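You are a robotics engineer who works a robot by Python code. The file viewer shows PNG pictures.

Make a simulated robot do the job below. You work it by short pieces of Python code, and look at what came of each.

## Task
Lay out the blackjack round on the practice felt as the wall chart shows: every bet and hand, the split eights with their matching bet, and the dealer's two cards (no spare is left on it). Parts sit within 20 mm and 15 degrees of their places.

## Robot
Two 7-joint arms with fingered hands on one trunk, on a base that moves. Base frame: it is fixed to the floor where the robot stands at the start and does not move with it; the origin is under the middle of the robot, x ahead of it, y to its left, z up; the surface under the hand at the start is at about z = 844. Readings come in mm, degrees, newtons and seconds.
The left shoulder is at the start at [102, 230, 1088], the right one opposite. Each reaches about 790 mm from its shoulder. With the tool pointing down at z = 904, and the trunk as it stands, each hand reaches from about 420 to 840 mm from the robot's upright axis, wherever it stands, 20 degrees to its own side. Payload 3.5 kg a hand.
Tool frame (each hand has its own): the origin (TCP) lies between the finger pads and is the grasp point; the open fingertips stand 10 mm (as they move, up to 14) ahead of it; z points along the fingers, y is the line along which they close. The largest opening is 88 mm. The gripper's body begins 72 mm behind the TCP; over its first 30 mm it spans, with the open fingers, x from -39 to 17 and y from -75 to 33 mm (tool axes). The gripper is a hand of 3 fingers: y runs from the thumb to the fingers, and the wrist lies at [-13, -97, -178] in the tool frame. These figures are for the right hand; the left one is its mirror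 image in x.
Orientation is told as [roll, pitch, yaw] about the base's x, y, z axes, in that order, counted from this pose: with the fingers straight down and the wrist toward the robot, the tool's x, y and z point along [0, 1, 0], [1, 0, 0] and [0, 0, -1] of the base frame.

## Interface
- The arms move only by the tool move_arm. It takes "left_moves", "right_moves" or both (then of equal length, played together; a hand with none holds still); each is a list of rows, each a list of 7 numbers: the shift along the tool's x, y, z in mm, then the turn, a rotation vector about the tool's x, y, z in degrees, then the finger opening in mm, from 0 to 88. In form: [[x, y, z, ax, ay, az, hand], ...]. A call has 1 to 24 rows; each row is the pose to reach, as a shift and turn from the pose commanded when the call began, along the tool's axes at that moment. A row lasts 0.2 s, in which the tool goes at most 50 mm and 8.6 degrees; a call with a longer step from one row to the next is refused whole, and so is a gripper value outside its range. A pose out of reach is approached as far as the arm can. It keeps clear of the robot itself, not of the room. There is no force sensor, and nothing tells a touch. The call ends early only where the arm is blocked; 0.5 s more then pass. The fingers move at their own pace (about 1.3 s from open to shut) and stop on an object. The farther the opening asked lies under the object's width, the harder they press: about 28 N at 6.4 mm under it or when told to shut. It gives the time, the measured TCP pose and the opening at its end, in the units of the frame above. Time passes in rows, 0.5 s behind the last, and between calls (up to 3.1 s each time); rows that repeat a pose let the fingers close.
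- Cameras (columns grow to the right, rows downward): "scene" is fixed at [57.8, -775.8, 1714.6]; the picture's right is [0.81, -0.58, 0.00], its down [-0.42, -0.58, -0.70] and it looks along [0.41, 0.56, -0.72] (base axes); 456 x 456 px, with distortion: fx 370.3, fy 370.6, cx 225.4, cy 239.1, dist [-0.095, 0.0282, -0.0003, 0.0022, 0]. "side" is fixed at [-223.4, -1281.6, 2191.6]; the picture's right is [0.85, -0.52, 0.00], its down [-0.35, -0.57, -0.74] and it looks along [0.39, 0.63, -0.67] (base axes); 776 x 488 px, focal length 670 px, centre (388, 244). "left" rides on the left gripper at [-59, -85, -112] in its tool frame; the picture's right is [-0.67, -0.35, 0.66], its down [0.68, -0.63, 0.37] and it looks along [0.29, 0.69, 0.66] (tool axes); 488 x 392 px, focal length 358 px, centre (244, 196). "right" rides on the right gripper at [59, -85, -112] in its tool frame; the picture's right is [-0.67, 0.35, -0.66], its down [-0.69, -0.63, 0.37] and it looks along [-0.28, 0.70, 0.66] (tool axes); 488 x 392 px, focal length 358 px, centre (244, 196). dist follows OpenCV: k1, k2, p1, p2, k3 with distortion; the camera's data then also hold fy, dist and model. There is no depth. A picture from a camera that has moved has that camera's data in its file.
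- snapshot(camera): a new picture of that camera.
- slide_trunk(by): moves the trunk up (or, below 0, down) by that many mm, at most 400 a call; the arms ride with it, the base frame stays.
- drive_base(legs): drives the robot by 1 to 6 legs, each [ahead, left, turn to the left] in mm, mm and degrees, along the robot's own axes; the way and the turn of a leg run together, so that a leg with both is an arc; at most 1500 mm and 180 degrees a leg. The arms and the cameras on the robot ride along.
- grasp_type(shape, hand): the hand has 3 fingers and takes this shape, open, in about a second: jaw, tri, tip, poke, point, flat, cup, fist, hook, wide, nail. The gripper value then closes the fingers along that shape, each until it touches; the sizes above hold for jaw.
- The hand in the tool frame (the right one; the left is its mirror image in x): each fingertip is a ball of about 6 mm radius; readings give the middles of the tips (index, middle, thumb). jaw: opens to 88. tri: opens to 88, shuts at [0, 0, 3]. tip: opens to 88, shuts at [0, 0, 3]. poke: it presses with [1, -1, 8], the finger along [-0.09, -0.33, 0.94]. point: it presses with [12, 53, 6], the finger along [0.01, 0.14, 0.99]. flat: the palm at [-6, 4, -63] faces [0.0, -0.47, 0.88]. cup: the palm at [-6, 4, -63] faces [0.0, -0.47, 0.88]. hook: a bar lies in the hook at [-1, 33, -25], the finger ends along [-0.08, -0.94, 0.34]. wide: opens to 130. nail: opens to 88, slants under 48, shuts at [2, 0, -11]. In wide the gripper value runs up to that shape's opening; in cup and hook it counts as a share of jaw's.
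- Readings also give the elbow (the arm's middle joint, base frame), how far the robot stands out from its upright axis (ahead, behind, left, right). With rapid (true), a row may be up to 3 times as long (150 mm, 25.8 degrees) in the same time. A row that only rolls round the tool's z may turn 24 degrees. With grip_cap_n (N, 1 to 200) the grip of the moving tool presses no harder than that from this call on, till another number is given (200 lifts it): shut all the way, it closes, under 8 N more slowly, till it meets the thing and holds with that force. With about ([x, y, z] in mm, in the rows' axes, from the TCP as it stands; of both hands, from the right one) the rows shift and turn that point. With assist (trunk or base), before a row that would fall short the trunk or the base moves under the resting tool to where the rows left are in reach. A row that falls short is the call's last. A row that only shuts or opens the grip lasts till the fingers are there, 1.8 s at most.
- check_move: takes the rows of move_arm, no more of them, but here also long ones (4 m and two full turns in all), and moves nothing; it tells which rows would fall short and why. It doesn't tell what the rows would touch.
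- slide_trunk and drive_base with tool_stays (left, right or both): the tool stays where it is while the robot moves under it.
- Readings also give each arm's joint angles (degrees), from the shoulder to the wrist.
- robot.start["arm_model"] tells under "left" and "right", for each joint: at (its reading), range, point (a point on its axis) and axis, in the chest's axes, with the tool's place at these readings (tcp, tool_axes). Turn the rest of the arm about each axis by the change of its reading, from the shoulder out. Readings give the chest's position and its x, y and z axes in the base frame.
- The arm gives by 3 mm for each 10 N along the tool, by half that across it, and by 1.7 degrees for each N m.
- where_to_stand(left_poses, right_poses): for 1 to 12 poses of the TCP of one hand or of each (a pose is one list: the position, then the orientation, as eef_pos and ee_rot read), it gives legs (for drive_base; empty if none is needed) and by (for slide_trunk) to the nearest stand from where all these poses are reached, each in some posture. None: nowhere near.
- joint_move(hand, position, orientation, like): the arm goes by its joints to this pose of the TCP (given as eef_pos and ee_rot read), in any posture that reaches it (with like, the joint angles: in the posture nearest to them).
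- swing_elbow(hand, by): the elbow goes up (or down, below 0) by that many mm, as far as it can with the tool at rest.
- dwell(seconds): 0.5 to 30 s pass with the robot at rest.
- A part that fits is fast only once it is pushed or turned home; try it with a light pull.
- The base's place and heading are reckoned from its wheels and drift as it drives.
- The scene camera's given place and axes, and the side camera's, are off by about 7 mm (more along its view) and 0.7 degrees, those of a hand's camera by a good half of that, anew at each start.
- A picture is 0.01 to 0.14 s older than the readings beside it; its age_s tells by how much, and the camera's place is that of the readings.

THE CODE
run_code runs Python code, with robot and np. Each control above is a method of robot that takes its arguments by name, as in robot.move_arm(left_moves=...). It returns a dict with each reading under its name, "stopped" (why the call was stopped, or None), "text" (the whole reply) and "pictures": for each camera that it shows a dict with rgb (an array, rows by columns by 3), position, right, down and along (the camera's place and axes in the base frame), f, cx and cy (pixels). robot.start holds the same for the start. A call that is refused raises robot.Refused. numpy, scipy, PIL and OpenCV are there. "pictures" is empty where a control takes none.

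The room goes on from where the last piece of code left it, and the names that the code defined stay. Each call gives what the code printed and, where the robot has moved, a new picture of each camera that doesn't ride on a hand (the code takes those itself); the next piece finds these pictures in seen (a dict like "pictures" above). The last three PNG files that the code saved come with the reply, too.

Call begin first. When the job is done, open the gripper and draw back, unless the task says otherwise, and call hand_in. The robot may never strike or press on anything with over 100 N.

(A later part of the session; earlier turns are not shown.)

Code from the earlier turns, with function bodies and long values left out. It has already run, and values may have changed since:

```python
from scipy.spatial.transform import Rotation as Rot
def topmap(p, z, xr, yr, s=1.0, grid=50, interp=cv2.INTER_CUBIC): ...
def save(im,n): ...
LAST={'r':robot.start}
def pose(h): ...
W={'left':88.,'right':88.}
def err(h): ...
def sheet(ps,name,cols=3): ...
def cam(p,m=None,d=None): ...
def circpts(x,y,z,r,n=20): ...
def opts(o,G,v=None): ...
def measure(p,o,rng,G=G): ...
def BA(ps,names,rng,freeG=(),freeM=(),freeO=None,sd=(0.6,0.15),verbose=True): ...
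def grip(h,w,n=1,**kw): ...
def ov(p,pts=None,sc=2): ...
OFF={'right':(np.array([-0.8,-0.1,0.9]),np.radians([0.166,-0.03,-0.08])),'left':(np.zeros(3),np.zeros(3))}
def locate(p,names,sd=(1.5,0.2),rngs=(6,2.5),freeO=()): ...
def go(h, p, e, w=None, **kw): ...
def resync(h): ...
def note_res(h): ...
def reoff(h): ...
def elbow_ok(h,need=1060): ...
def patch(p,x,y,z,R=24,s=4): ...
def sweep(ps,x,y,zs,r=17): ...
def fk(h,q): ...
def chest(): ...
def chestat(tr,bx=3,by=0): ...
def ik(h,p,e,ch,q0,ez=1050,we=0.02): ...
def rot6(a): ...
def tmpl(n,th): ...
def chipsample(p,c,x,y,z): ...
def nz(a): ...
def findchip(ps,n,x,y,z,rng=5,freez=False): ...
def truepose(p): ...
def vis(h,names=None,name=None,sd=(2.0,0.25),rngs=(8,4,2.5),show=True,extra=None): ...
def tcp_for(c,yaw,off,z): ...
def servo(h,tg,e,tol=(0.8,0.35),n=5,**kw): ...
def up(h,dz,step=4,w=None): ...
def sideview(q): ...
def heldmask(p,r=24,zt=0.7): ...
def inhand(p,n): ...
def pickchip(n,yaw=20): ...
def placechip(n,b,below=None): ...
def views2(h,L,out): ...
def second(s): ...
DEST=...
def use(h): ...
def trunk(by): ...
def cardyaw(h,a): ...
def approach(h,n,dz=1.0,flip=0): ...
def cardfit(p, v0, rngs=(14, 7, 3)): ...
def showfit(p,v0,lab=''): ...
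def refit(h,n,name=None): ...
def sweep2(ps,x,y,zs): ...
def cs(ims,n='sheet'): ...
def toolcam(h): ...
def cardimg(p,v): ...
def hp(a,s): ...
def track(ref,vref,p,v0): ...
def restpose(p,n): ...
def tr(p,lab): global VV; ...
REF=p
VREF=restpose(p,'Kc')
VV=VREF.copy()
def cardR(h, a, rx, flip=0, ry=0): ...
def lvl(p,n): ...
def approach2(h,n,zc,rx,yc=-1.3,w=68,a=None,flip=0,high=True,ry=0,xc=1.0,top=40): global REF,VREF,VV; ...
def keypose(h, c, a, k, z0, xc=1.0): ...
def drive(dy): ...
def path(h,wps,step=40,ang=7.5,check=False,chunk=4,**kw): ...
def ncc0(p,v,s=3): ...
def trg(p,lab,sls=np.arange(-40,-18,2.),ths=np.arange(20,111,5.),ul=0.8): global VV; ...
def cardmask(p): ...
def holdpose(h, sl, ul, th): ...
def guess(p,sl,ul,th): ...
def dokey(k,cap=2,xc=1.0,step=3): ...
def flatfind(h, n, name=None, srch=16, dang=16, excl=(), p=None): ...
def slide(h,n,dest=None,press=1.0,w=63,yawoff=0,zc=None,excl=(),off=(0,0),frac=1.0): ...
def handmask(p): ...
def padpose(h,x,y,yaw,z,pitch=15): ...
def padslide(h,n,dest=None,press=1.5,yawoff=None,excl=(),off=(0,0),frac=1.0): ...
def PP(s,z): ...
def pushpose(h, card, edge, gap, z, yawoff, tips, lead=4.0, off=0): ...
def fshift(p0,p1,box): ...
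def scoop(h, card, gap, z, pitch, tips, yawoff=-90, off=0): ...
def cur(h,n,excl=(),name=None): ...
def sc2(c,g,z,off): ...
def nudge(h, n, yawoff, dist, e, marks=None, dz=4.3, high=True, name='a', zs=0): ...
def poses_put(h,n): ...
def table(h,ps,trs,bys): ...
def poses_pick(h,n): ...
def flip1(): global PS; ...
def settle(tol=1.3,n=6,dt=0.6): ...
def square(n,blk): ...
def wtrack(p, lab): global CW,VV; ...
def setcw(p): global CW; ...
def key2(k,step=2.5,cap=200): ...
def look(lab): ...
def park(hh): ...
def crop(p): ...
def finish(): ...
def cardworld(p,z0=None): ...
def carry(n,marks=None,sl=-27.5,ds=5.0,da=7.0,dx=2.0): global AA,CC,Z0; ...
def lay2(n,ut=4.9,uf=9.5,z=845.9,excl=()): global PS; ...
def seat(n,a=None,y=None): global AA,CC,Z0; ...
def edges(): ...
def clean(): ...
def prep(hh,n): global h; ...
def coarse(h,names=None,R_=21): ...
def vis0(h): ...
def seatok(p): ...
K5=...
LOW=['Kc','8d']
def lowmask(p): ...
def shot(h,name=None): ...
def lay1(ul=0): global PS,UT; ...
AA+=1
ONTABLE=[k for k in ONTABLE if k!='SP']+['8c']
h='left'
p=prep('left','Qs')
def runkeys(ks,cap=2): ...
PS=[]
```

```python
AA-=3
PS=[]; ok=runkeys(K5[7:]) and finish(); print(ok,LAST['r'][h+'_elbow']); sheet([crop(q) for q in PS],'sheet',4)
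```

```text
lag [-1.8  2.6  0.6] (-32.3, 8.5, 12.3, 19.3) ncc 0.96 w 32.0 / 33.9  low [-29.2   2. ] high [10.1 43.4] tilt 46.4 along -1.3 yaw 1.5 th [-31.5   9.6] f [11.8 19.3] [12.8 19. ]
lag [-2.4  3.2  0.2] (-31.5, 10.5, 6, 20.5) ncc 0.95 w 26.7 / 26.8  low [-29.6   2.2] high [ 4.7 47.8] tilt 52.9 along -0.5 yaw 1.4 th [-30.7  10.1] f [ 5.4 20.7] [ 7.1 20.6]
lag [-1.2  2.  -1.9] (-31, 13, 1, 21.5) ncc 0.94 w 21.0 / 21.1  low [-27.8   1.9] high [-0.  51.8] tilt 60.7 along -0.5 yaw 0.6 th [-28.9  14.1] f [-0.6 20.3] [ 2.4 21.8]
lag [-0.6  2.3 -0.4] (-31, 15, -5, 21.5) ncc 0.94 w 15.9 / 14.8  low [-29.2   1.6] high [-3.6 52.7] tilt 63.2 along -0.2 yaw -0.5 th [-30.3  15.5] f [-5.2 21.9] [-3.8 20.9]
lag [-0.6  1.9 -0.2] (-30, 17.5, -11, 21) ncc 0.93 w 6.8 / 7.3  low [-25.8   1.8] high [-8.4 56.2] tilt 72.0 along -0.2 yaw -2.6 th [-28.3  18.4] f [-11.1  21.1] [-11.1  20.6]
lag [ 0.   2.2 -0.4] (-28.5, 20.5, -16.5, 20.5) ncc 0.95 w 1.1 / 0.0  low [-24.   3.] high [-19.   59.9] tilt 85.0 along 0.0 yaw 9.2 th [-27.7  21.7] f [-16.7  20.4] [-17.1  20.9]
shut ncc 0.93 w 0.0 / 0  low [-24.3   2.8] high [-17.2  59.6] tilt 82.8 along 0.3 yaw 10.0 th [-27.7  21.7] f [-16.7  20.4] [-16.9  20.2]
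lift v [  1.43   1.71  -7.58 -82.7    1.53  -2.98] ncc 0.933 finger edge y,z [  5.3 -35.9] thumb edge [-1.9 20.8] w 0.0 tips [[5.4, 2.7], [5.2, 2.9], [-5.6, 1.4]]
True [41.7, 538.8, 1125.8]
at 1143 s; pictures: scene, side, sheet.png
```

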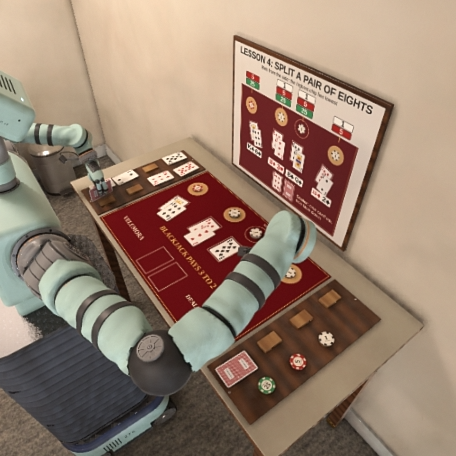

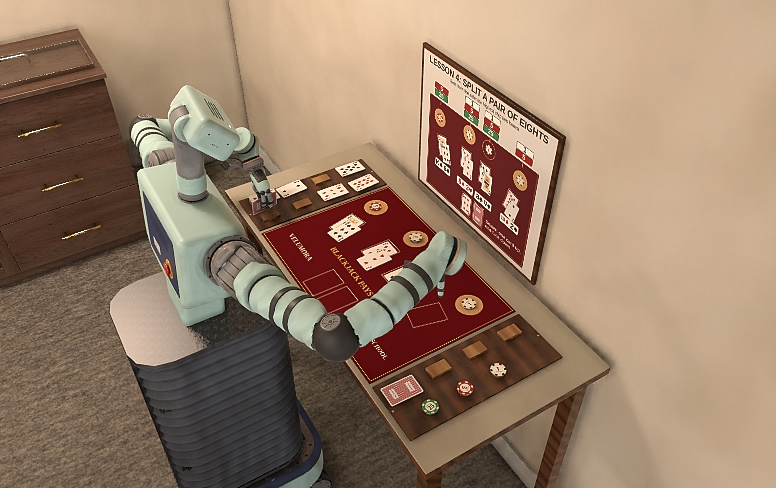

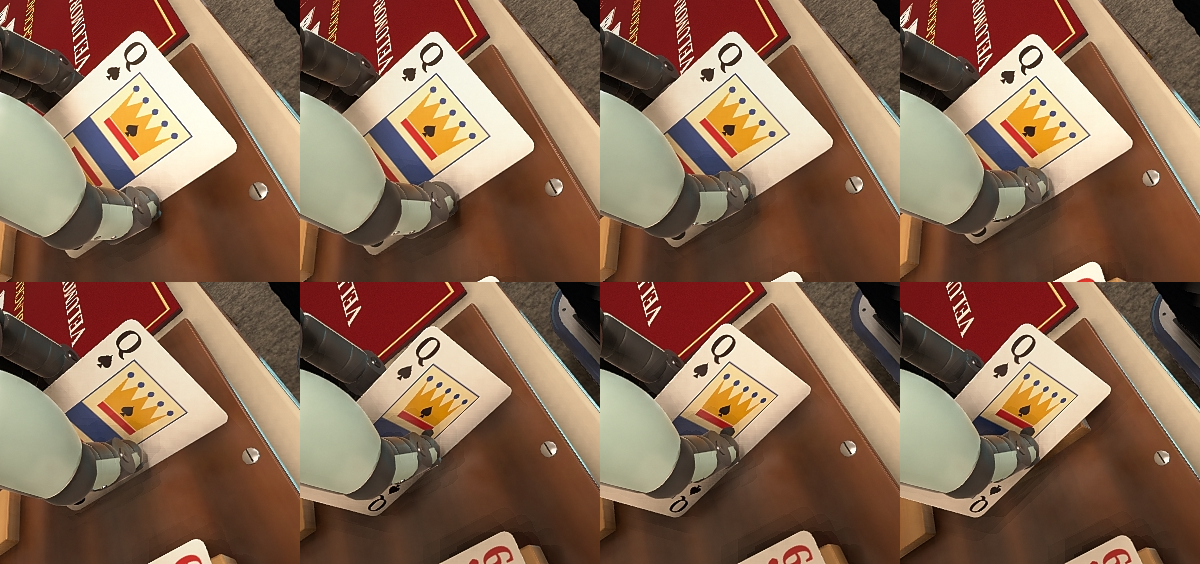

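```python
ONTABLE=[k for k in ONTABLE if k!='Qs']
up(h,70,20); go(h,[450,280,1000],[0,0,-85],step=30); go(h,[490,60,1010],[0,0,-85],step=35); trunk(-50); drive(-110); vis0(h)
p=carry('Qs',ds=6,da=8,dx=2)
```

```text
chest [26.9, -2.0, 1125.0] elbows [331.6, 396.3, 1080.7] [131.4, -534.3, 1179.2]
[8.1, -108.0, 1.0] [545.0, 230.0, 460.0, 599.0] chest axes: [[0.9854, 0.0153, -0.1696], [-0.015, 0.9999, 0.0032], [0.1696, -0.0006, 0.9855]]
coarse 2152 -1.0 [ 0.  -7.5  0.5] vis [489.68 -56.66 959.74] [ -0.16   0.47 -84.99] read [490.1 -50.  958.6] n 40 med 0.14 sd [0.34 0.18 0.5 ] w 0.0
coarse 1721 -1.0 [-3.  -6.   0.5] vis [ 493.83 -129.54  945.79] [  0.38   4.71 -84.74] read [ 496.1 -122.9  945. ] n 23 med 0.19 sd [0.56 0.33 1.12] w 0.0
over v [  2.4    2.95  -5.39 -82.51   0.73  -4.14] ncc 0.924 finger edge y,z [  6.6 -33.7] thumb edge [-0.7 22.9] w 0.0 tips [[5.4, 2.7], [5.4, 3.1], [-5.6, 1.4]]
vis [ 492.52 -130.17  872.85] [  1.7    4.7  -85.13] read [ 495.2 -123.6  871.4] n 21 med 0.13 sd [0.3  0.28 0.67] w 0.0
low v [  2.37   3.48  -5.32 -81.69   1.38  -5.98] ncc 0.92 finger edge y,z [  7.5 -33.6] thumb edge [-0.6 22.9] w 0.0 tips [[4.6, 3.2], [5.4, 3.1], [-3.9, 1.8]]
  low [-28.4   4.6] high [-15.6  60.3] tilt 77.1 along -0.2 yaw 9.9 th [-30.1  25.9] f [-22.   23.6] [-20.4  24.1]
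[358.5, 213.2, 1039.3]
at 1155 s; pictures: scene, side, a.png
```

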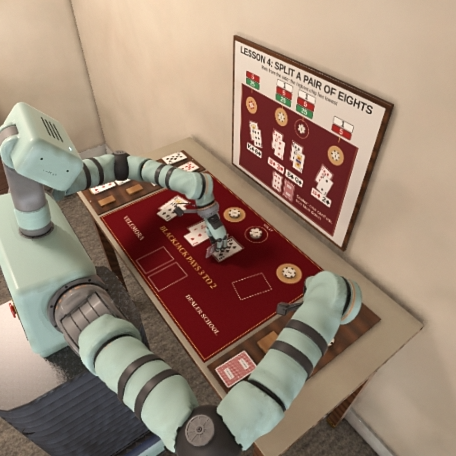

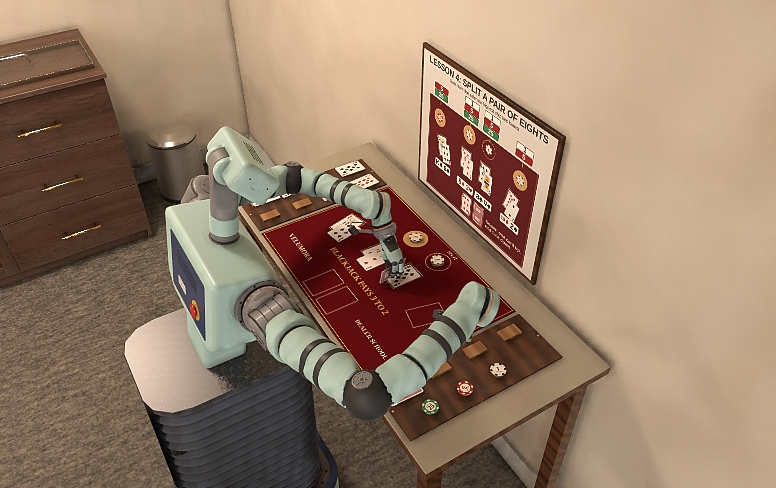

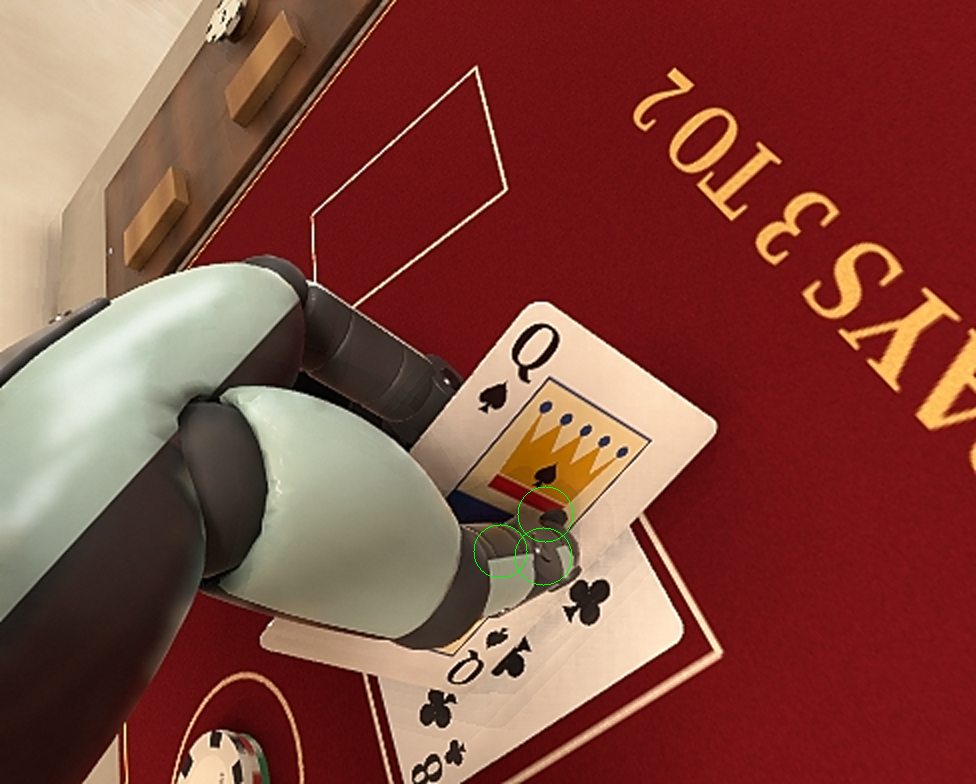

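```python
lay1(ul=0.3)
```

```text
loose ncc 0.52 w 3.9 / 4 lost
(-32, 15, -12.8, 15.5) ncc 0.61 w 6.6 / 7.2  low [-21.9 -20.6] high [-2.9 33.1] tilt 69.9 along 1.0 yaw 1.3 th [-31.6  15.3] f [-11.4  15. ] [-13.4  14.1]
(-32.5, 11, -11, 13) ncc 0.93 w 6.6 / 7.2  low [-27.9  -2.4] high [-5.2 50. ] tilt 66.2 along -2.4 yaw -3.0 th [-30.9  11.4] f [-10.8  12.5] [-12.7  11.4]
UT 4.0
-7 ncc 0.94 w 13.5 / 13.6  low [-26.4  -4. ] high [-4.5 48.6] tilt 67.0 along -2.4 yaw -4.7 th [-31.8   4.9] f [-6.7  7.8] [-7.4  6.4]
-1 ncc 0.94 w 18.9 / 19.5  low [-27.3  -3.9] high [ 1.9 44.8] tilt 58.4 along -2.6 yaw -4.3 th [-32.4   4.9] f [-0.2  7.1] [-0.2  7. ]
5 ncc 0.94 w 27.3 / 25.2  low [-31.8  -3.4] high [ 9.3 36.2] tilt 43.8 along -1.7 yaw 1.6 th [-35.    3.9] f [5.2 6.9] [4.7 7. ]
11 ncc 0.94 w 33.6 / 31.2  low [-32.7  -3.3] high [13.1 30.5] tilt 36.3 along -2.4 yaw 1.9 th [-35.5   4.6] f [11.1  7. ] [12.  8.]
lag [1.2 1.7 2.7] elbow [339.2, 220.2, 1006.9]
at 1163 s; pictures: scene, side, sheet.png
```

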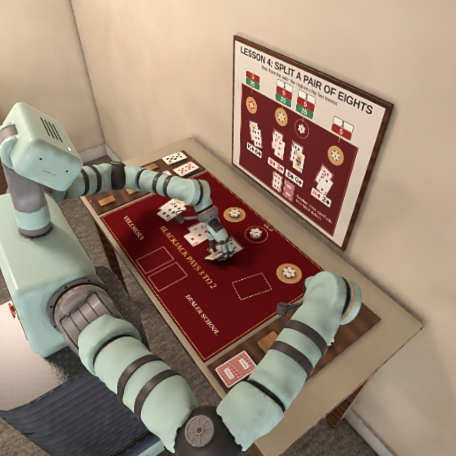

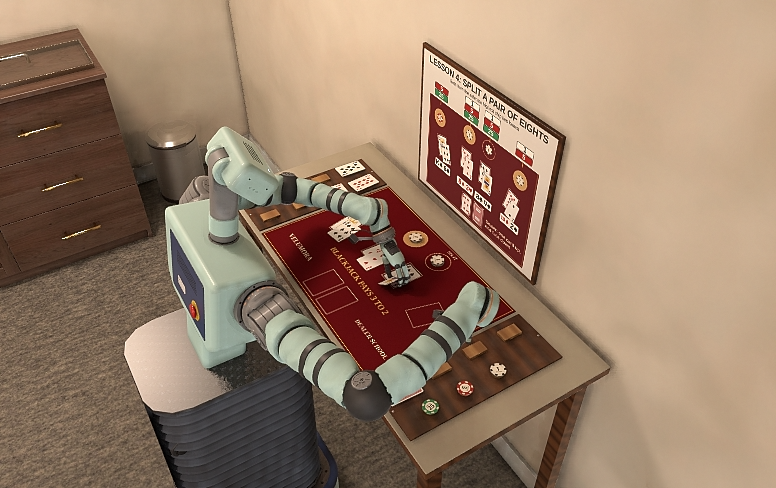

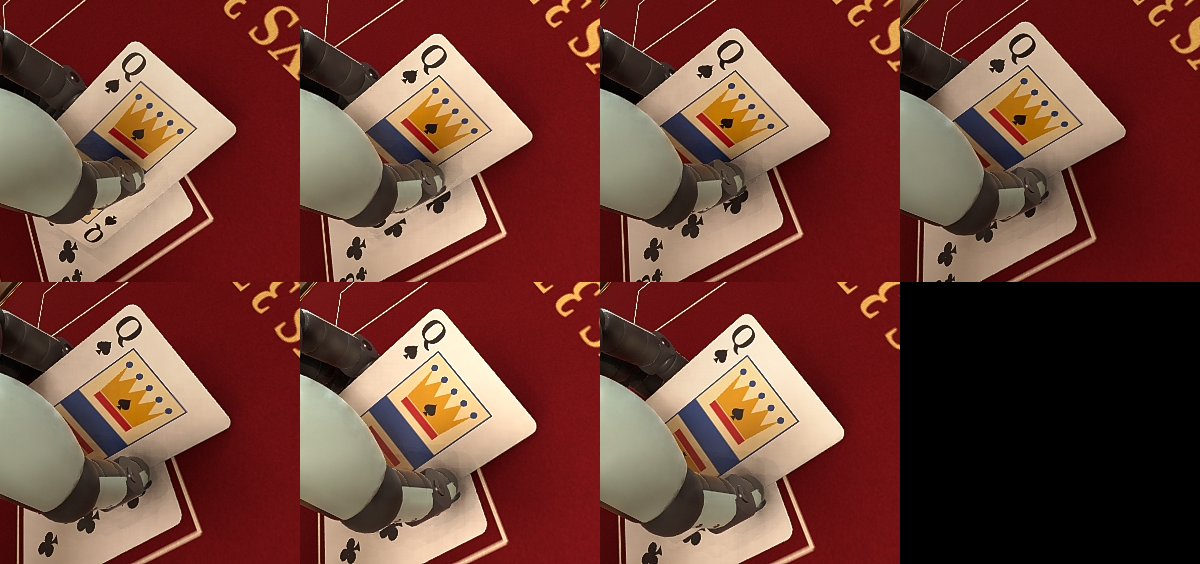

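```python
lay2('Qs',ut=5.2,uf=9.5,z=846.4,excl=('8c',))
p=vis(h,[k for k in ONTABLE if k!='8c'],rngs=(4,2.5)); flatfind(h,'8c','b',p=p,srch=4,dang=4)
```

```text
17 ncc 0.94 w 38.0 / 37.2  low [-30.8  -1.8] high [18.2 27.1] tilt 30.3 along -1.9 yaw 1.6 th [-32.5   5.2] f [17.3  8.2] [17.8  8.6]
23 ncc 0.95 w 44.9 / 43.2  low [-32.8  -2.6] high [21.  16.2] tilt 19.2 along -1.3 yaw 2.7 th [-33.8   5.1] f [22.9  8.5] [23.2  8.6]
29 ncc 0.74 w 50.8 / 49.2  low [-34.4  -4.5] high [22.8 -3.7] tilt 0.8 along 1.1 yaw 9.1 th [-35.2   4.7] f [28.4  8.8] [28.9  8.9]
35 ncc 0.74 w 55.1 / 55.1  low [-34.7  -4.2] high [22.5 -3.4] tilt 0.8 along 1.6 yaw 9.1 th [-33.8   5.8] f [36.1  9.7] [35.1  8.4]
40 ncc 0.74 w 58.0 / 60.1  low [-34.   -3.9] high [23.2 -2.9] tilt 1.0 along 1.6 yaw 9.1 th [-32.6   5.8] f [39.3  8.9] [39.9  9.9]
tracker [ 499.2 -150.1    9.1  846.4]
Qs at [ 496.9 -148.6    9.3  846.4] error [0.5 1.  9.1] pts 13 med 0.03
vis [ 496.29 -160.79  920.92] [ -0.09  -1.84 -81.71] read [ 499.9 -154.1  920.1] n 16 med 0.02 sd [0.6  0.89 1.22] w 63.5
8c at [ 5.254e+02 -1.327e+02 -2.000e-01  8.459e+02] error [ 0.4 -1.7 -0.4] pts 4 med 0.08
at 1170 s; pictures: scene, side, a.png, sheet.png, b.png
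```

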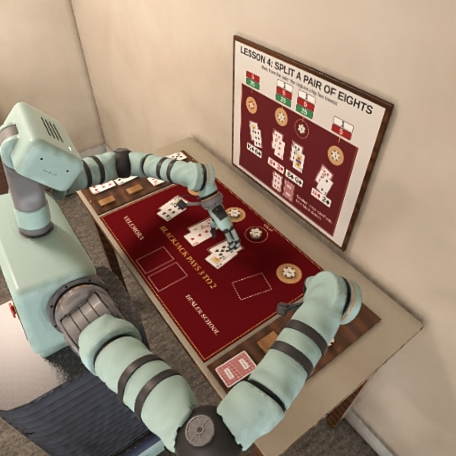

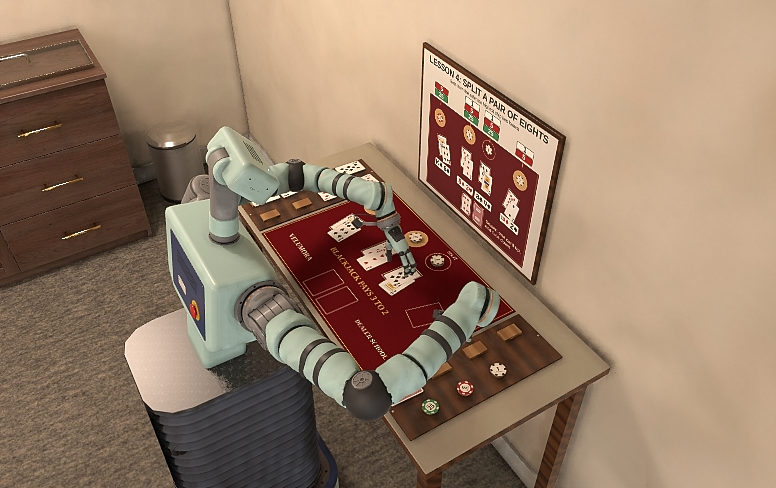

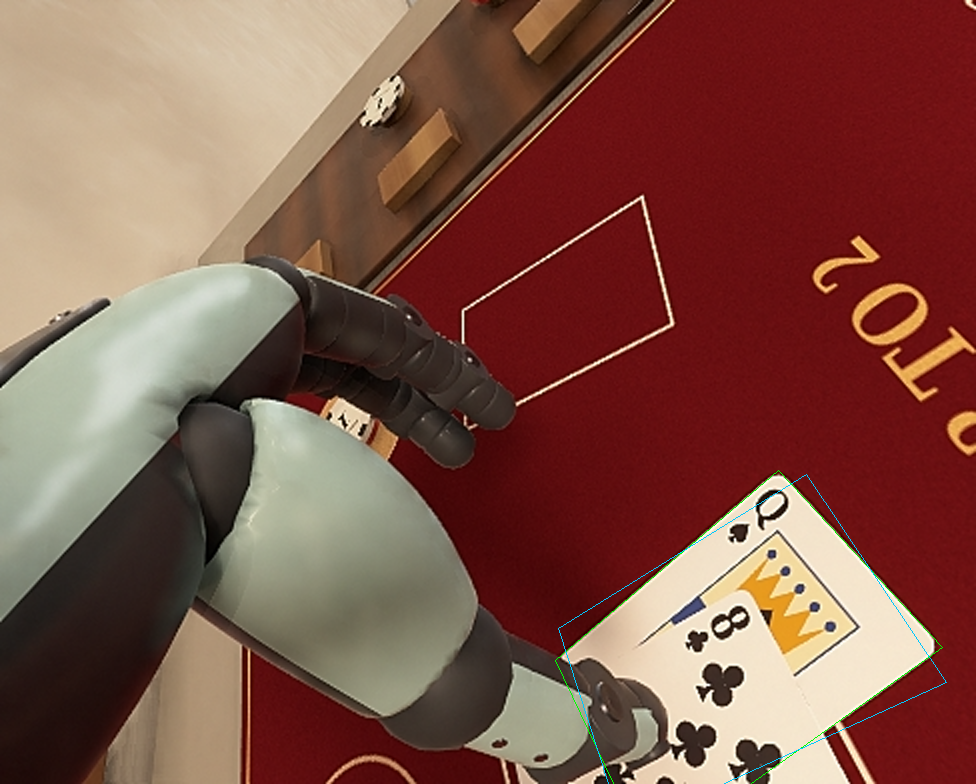

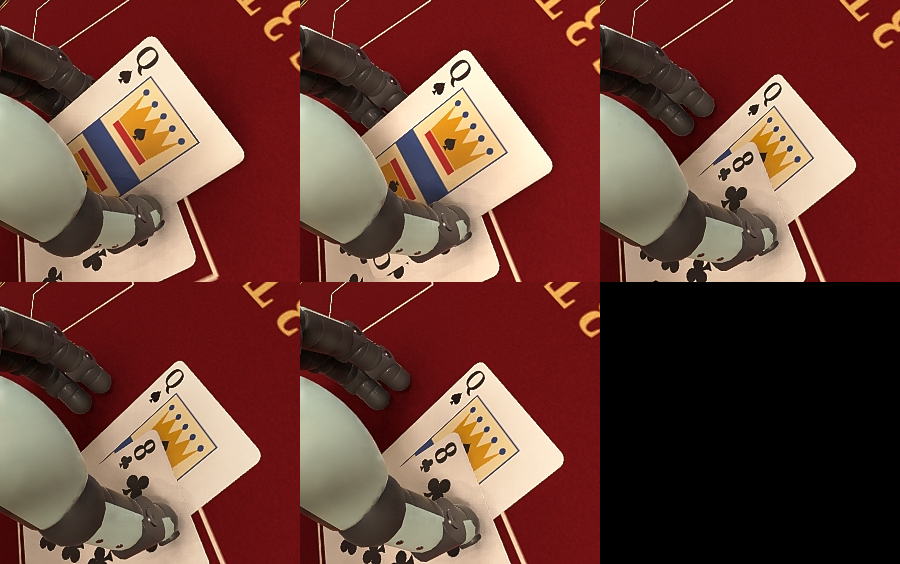

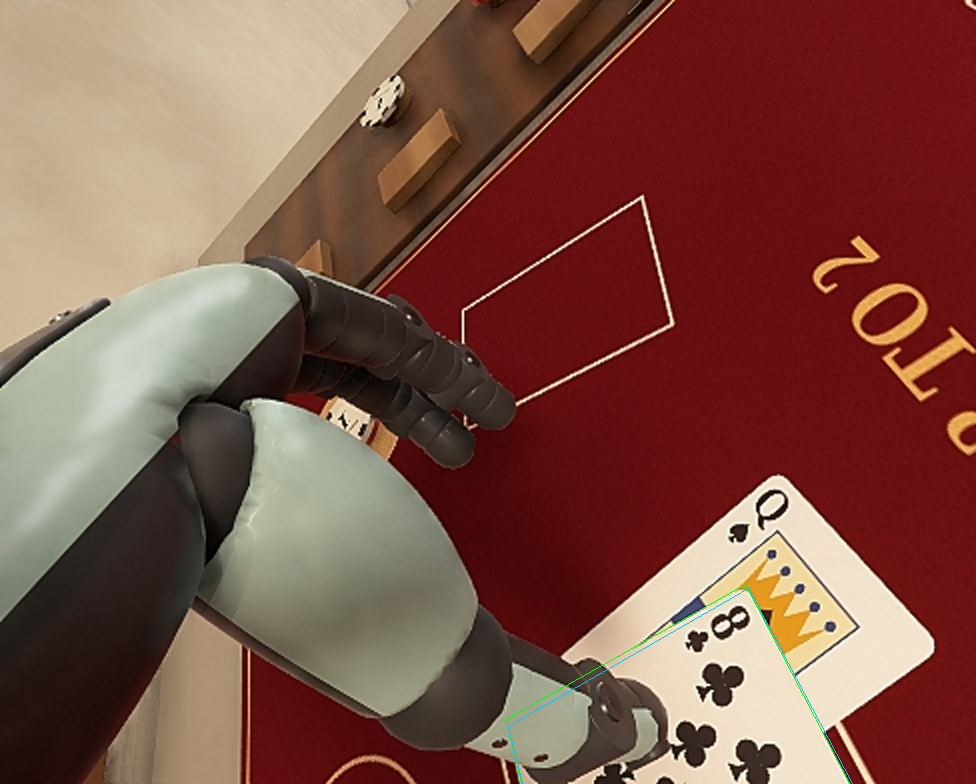

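```python
ONTABLE=[k for k in ONTABLE if k!='8c']; LOW+=['8c']; ONTABLE+=['Qs']
park('left'); by=LAST['r']['robot x, y, heading'][1]; drive(-185-by); trunk(50)
h='right'; use(h); go(h,[360,-500,1010],[0,0,70],68,step=35,grip_cap_n=200); print(LAST['r']['right_elbow'],LAST['r']['right_joint angles'])
p=prep('right','fd'); print(LAST['r']['right_elbow'],seatok(p))
```

```text
parked [ 470.4  296.  1036.9] [123.2, 414.9, 1202.7]
[7.9, -191.5, 0.9] [526.0, 230.0, 588.0, 599.0] chest axes: [[0.9855, 0.0164, -0.1688], [-0.0161, 0.9999, 0.0029], [0.1688, -0.0001, 0.9857]]
chest [11.7, -190.0, 1178.2] elbows [130.5, 343.0, 1215.2] [136.5, -722.3, 1201.0]
[83.5, -732.0, 1179.7] [-2.1, 90.4, 11.3, 123.7, 135.6, -73.9, -20.4]
coarse 2370 -1.0 [-10.5  -3.    0.5] vis [ 298.66 -477.71  947.23] [-0.47  0.3  87.32] read [ 309.5 -473.1  946.1] n 36 med 0.07 sd [0.36 0.17 0.72] w 67.5
fd was [ 309.4 -473.6   -1.7  856.9] now [ 309.4 -473.2  857.3] -2.0 tilt 0.4 42 0.03
rest pose in tool [-1.06 -0.06  1.1  -0.18 -0.01 -0.1 ] cardfit [-1.06 -0.04  1.03 -0.13 -0.08 -0.23] elbow 1070.0
lag [-0.4  0.7  2.7]
every row is in reach
 [2.8, 71.0, -13.6, 121.6, 118.5, -77.3, -39.3]
[85.0, -713.8, 1070.0] True
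at 1184 s; pictures: scene, side, a.png
```

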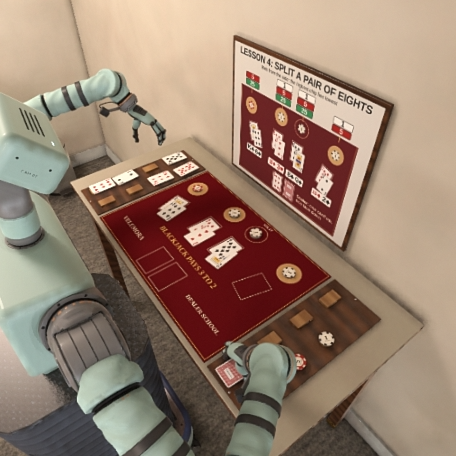

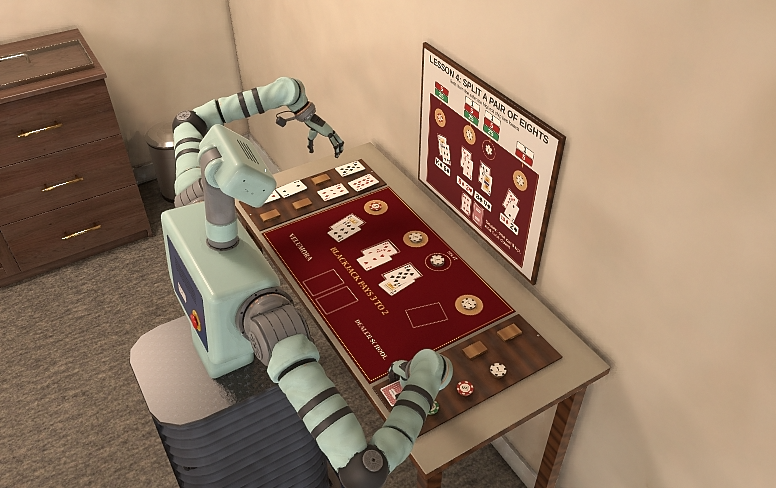

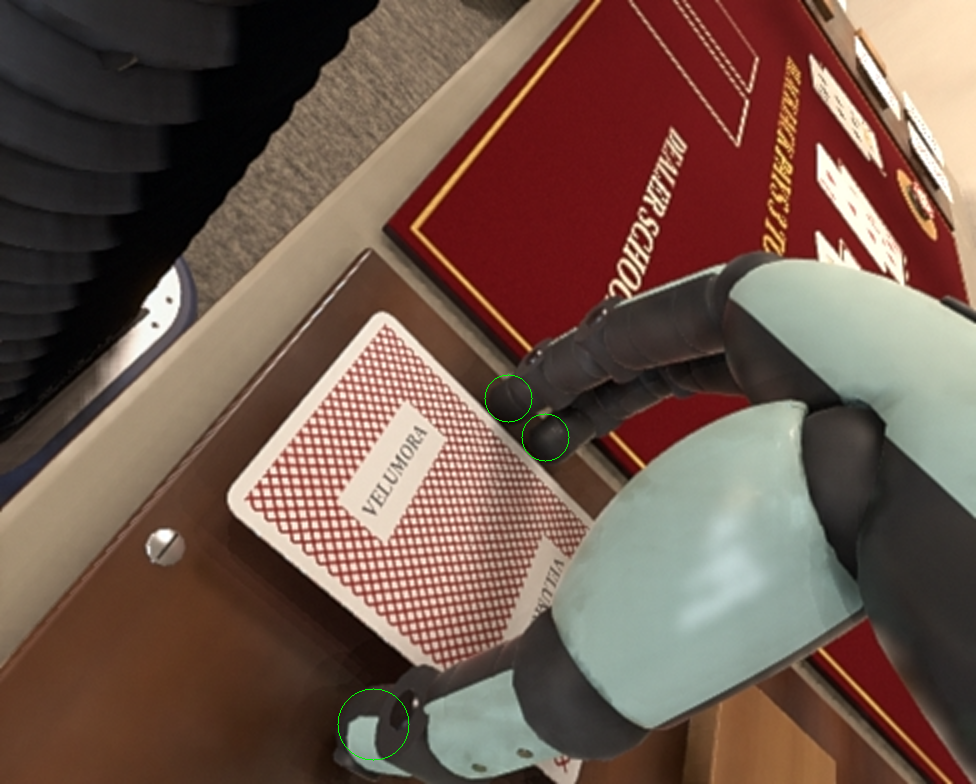

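```python
for dz in(1.5,1.5):
    up(h,dz,1.5); p=shot(h); print(err(h)[0],cardfit(p,VREF+[0,0,1.5,0,0,0])[0].round(2))
p=vis(h,rngs=(4,2.5)); print(OFF[h][0])
```

```text
[0.3 0.1 1.4] [-0.7   0.54  1.72 -0.07 -0.14 -0.19]
[0.4 1.8 1.4] [-0.51 -0.35  3.35 -0.02 -0.09 -0.19]
vis [ 308.89 -473.    860.55] [2.000e-02 1.900e-01 8.786e+01] read [ 319.8 -467.9  858.6] n 11 med 0.05 sd [0.12 0.34 0.58] w 67.5
[-10.53085351  -3.28378049   3.35684438]
at 1185 s; pictures: scene, side
```

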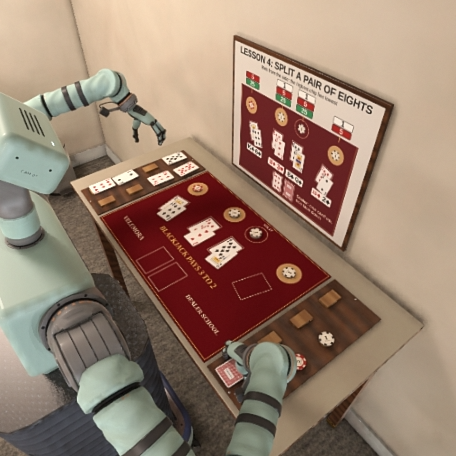

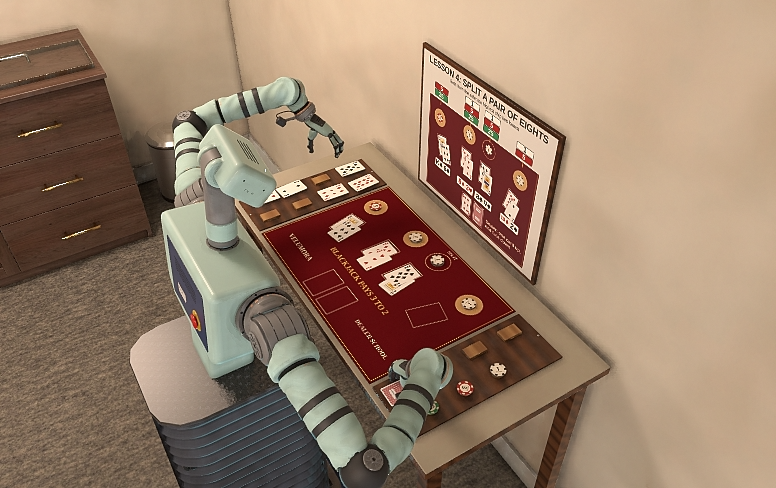

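```python
PS=[]; ok=runkeys(K5[:7]); sheet([crop(q) for q in PS],'sheet',4); print(LAST['r'][h+'_elbow'])
```

```text
lag [-0.2  1.6  1.2] (-35.7, 12.3, 35.5, 8.3) ncc 0.99 w 59.3 / 59.3  low [-28.3  10.6] high [28.9 10.7] tilt 0.0 along -0.0 yaw -2.3 th [-35.9  13. ] f [35.7  7.4] [36.   7.8]
lag [-0.2  2.9  2.8] (-34.3, 11.8, 31.8, 7.8) ncc 0.99 w 53.5 / 54.2  low [-27.8   8.6] high [29.2 13.8] tilt 5.2 along -1.3 yaw -3.0 th [-32.8  11.7] f [34.1  7.1] [31.8  7.8]
lag [-0.4  1.2  2.4] (-33.8, 10.0, 28.8, 7.6) ncc 0.99 w 51.0 / 50.6  low [-27.6   5.8] high [28.1 18.9] tilt 13.2 along -0.7 yaw -2.9 th [-31.9  10.8] f [31.2  7.4] [30.6  7.5]
lag [-0.3  2.3  1.9] (-33.5, 8.3, 26, 8.8) ncc 0.99 w 49.5 / 47.5  low [-27.8   3.8] high [25.6 24.3] tilt 21.0 along -0.8 yaw -2.6 th [-31.2   8.5] f [29.9  8.7] [30.4  8.5]
lag [-1.1  1.3  2.9] (-33, 7.7, 22.8, 15) ncc 0.97 w 46.0 / 44.3  low [-32.9   1.2] high [20.4 21.8] tilt 21.1 along -0.6 yaw -0.1 th [-31.5   8.3] f [25.1 14.7] [26.5 14.7]
lag [0.2 0.4 1.7] (-33, 7.8, 19.1, 19) ncc 0.96 w 42.5 / 41.3  low [-31.9   1.5] high [17.1 31. ] tilt 31.1 along -0.9 yaw -0.2 th [-30.3   9.2] f [20.6 19.2] [21.8 19.1]
lag [-2.  -0.3  2.2] (-32.5, 7.8, 16.0, 19) ncc 0.95 w 38.4 / 37.8  low [-31.8   1.7] high [13.7 36.3] tilt 37.2 along -1.1 yaw -0.4 th [-31.1   8.6] f [17.2 18.4] [17.3 19.1]
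[59.9, -709.3, 1050.9]
at 1195 s; pictures: scene, side, sheet.png
```

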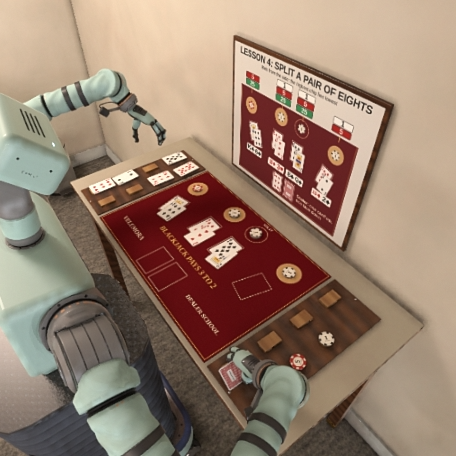

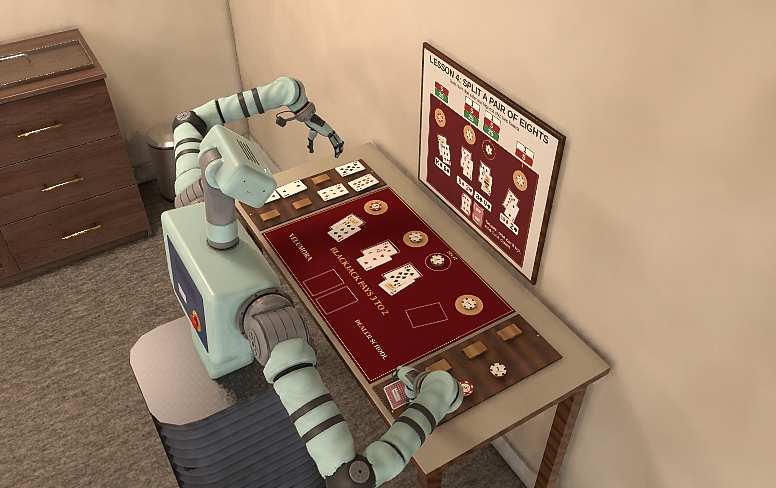

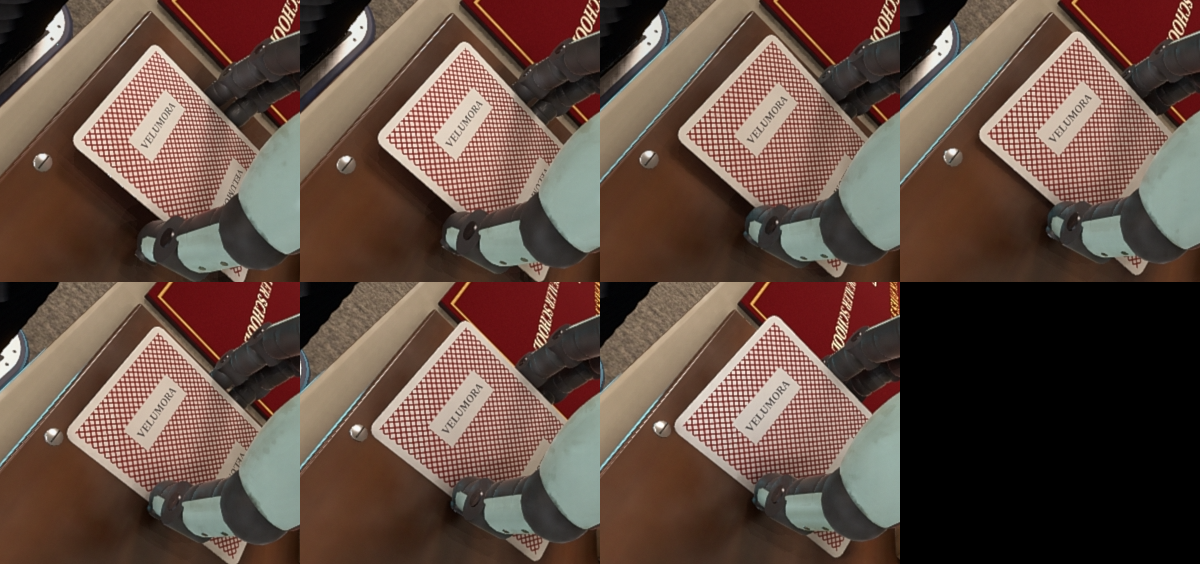

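```python
PS=[]; ok=runkeys(K5[7:]) and finish(); print(ok,LAST['r'][h+'_elbow']); sheet([crop(q) for q in PS],'sheet',4)
if ok:
    ONTABLE=[k for k in ONTABLE if k!='fd']; DFD=DEST['fd']; DEST['fd']=(475,-362,0.2)
    up(h,70,20); go(h,[450,-420,950],[0,0,85],step=30); p=vis0(h)
    save(topmap(cam(p)|{'rgb':p['rgb']},845.5,(330,560),(-450,-330),s=6,grid=10),'b')
```

```text
lag [-0.2 -0.3  1.7] (-32.3, 8.5, 12.3, 19.3) ncc 0.95 w 33.7 / 33.9  low [-29.    2.2] high [10.  44.1] tilt 47.0 along -0.9 yaw 0.8 th [-29.8   9.3] f [13.  19.2] [14.4 18.4]
lag [-0.6  0.4  1.3] (-31.5, 10.5, 6, 20.5) ncc 0.96 w 28.0 / 26.8  low [-29.9   2.3] high [ 3.4 48.8] tilt 54.3 along -1.2 yaw 1.1 th [-30.4  11.2] f [ 4.9 19.6] [ 7.5 19.9]
lag [-0.2  2.5  0.6] (-31, 13, 1, 21.5) ncc 0.95 w 20.4 / 21.1  low [-28.5   2.2] high [-0.8 52.2] tilt 60.8 along -1.0 yaw 3.3 th [-29.3  14.1] f [ 0.3 20.7] [ 1.8 20.6]
lag [-0.5  0.4  1.6] (-31, 15, -5, 21.5) ncc 0.94 w 13.7 / 14.8  low [-27.3   2.3] high [-7.1 55.7] tilt 69.1 along -0.7 yaw 6.1 th [-29.   15.4] f [-5.8 21.2] [-2.9 22.1]
lag [-0.3  1.6  1.8] (-30, 17.5, -11, 21) ncc 0.95 w 7.0 / 7.3  low [-27.    2.4] high [-10.   56.9] tilt 72.3 along -0.8 yaw 8.7 th [-29.1  18.2] f [-10.8  20.9] [-11.6  20.7]
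lag [-0.4  0.6  2.4] (-28.5, 20.5, -16.5, 20.5) ncc 0.45 w 0.0 / 0 lost
STOP
False [73.4, -717.1, 1084.0]
at 1204 s; pictures: scene, side, sheet.png
```

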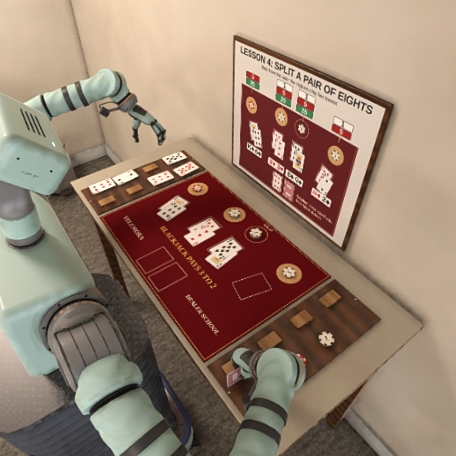

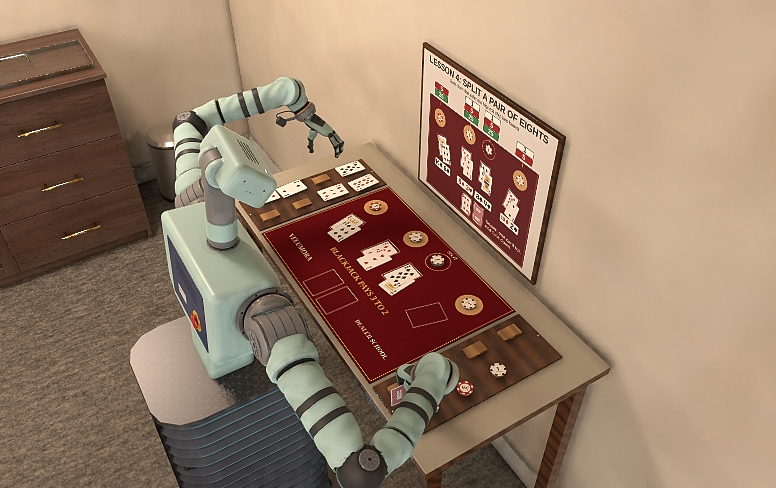

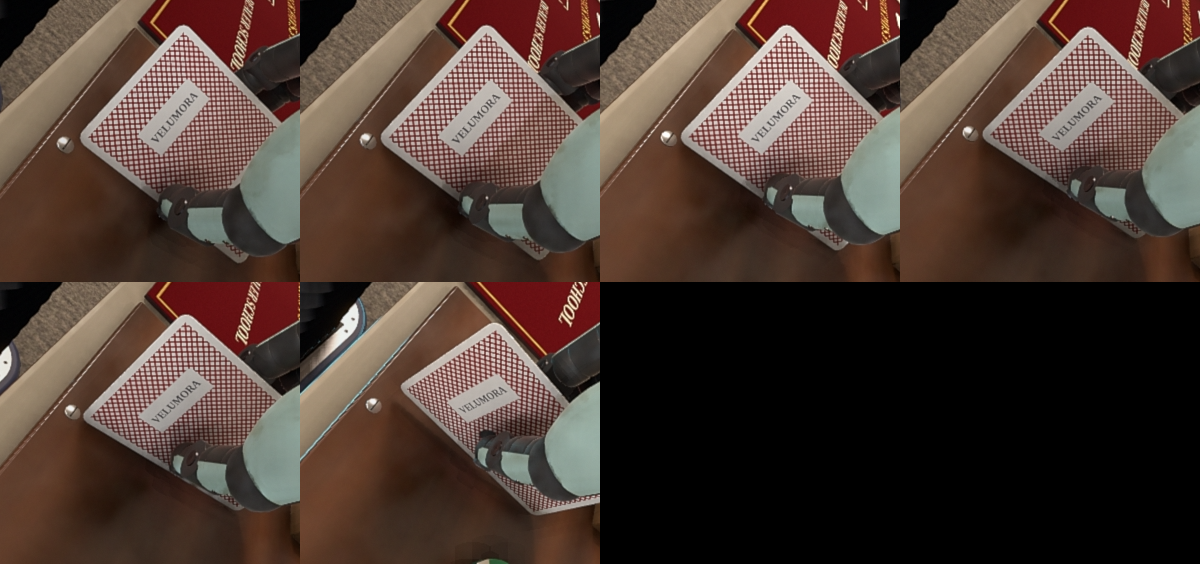

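```python
def reacq(p,v0=(0,0,-7.5,-83.5,0,0),lab='reacq'):
    global VV
    rng=np.random.default_rng(0); v0=np.array(v0,float); R0_=Rot.from_rotvec(np.radians(v0[3:])); c=[]
    for i in range(500):
        d=rng.normal(0,1,6)*[1.5,1.5,2,2.5,2,6]; c.append(np.r_[v0[:3]+d[:3],np.degrees((Rot.from_rotvec(np.radians(d[3:]))*R0_).as_rotvec())])
    sc=[ncc0(p,v) for v in c]; best=max([track(REF,VREF,p,c[i]) for i in np.argsort(sc)[-6:]],key=lambda a:a[1]); VV=best[0]; print(lab,VV.round(1),round(best[1],2)); return best[1]
grip(h,0,3,grip_cap_n=4); up(h,15,5); p=shot(h); c=reacq(p)
if c>.7:
    ONTABLE=[k for k in ONTABLE if k!='fd']; DFD=DEST['fd']; DEST['fd']=(475,-362,0.2)
    up(h,70,20); go(h,[470,-400,950],[0,0,85],step=30); p=vis0(h); tr(p,'carry')
    save(topmap(cam(p)|{'rgb':p['rgb']},845.5,(360,560),(-450,-330),s=6,grid=10),'b')
save(ov(p),'a')
```

```text
reacq [ -3.1  -0.3  -9.4 -84.1   0.2   2.7] 0.94
coarse 2576 -0.5 [-7.5 -9.   3. ] vis [ 470.29 -402.96  951.72] [-3.800e-01  7.000e-02  8.555e+01] read [ 480.8 -394.9  948.9] n 24 med 0.26 sd [0.93 1.04 1.21] w 0.0
carry v [ -3.75   1.02  -7.75 -83.27   0.45   3.2 ] ncc 0.966 finger edge y,z [  4.3 -36.1] thumb edge [-2.3 20.6] w 0.0 tips [[4.4, 3.0], [3.7, 3.4], [-4.5, 2.1]]
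at 1210 s; pictures: scene, side, b.png, a.png
```

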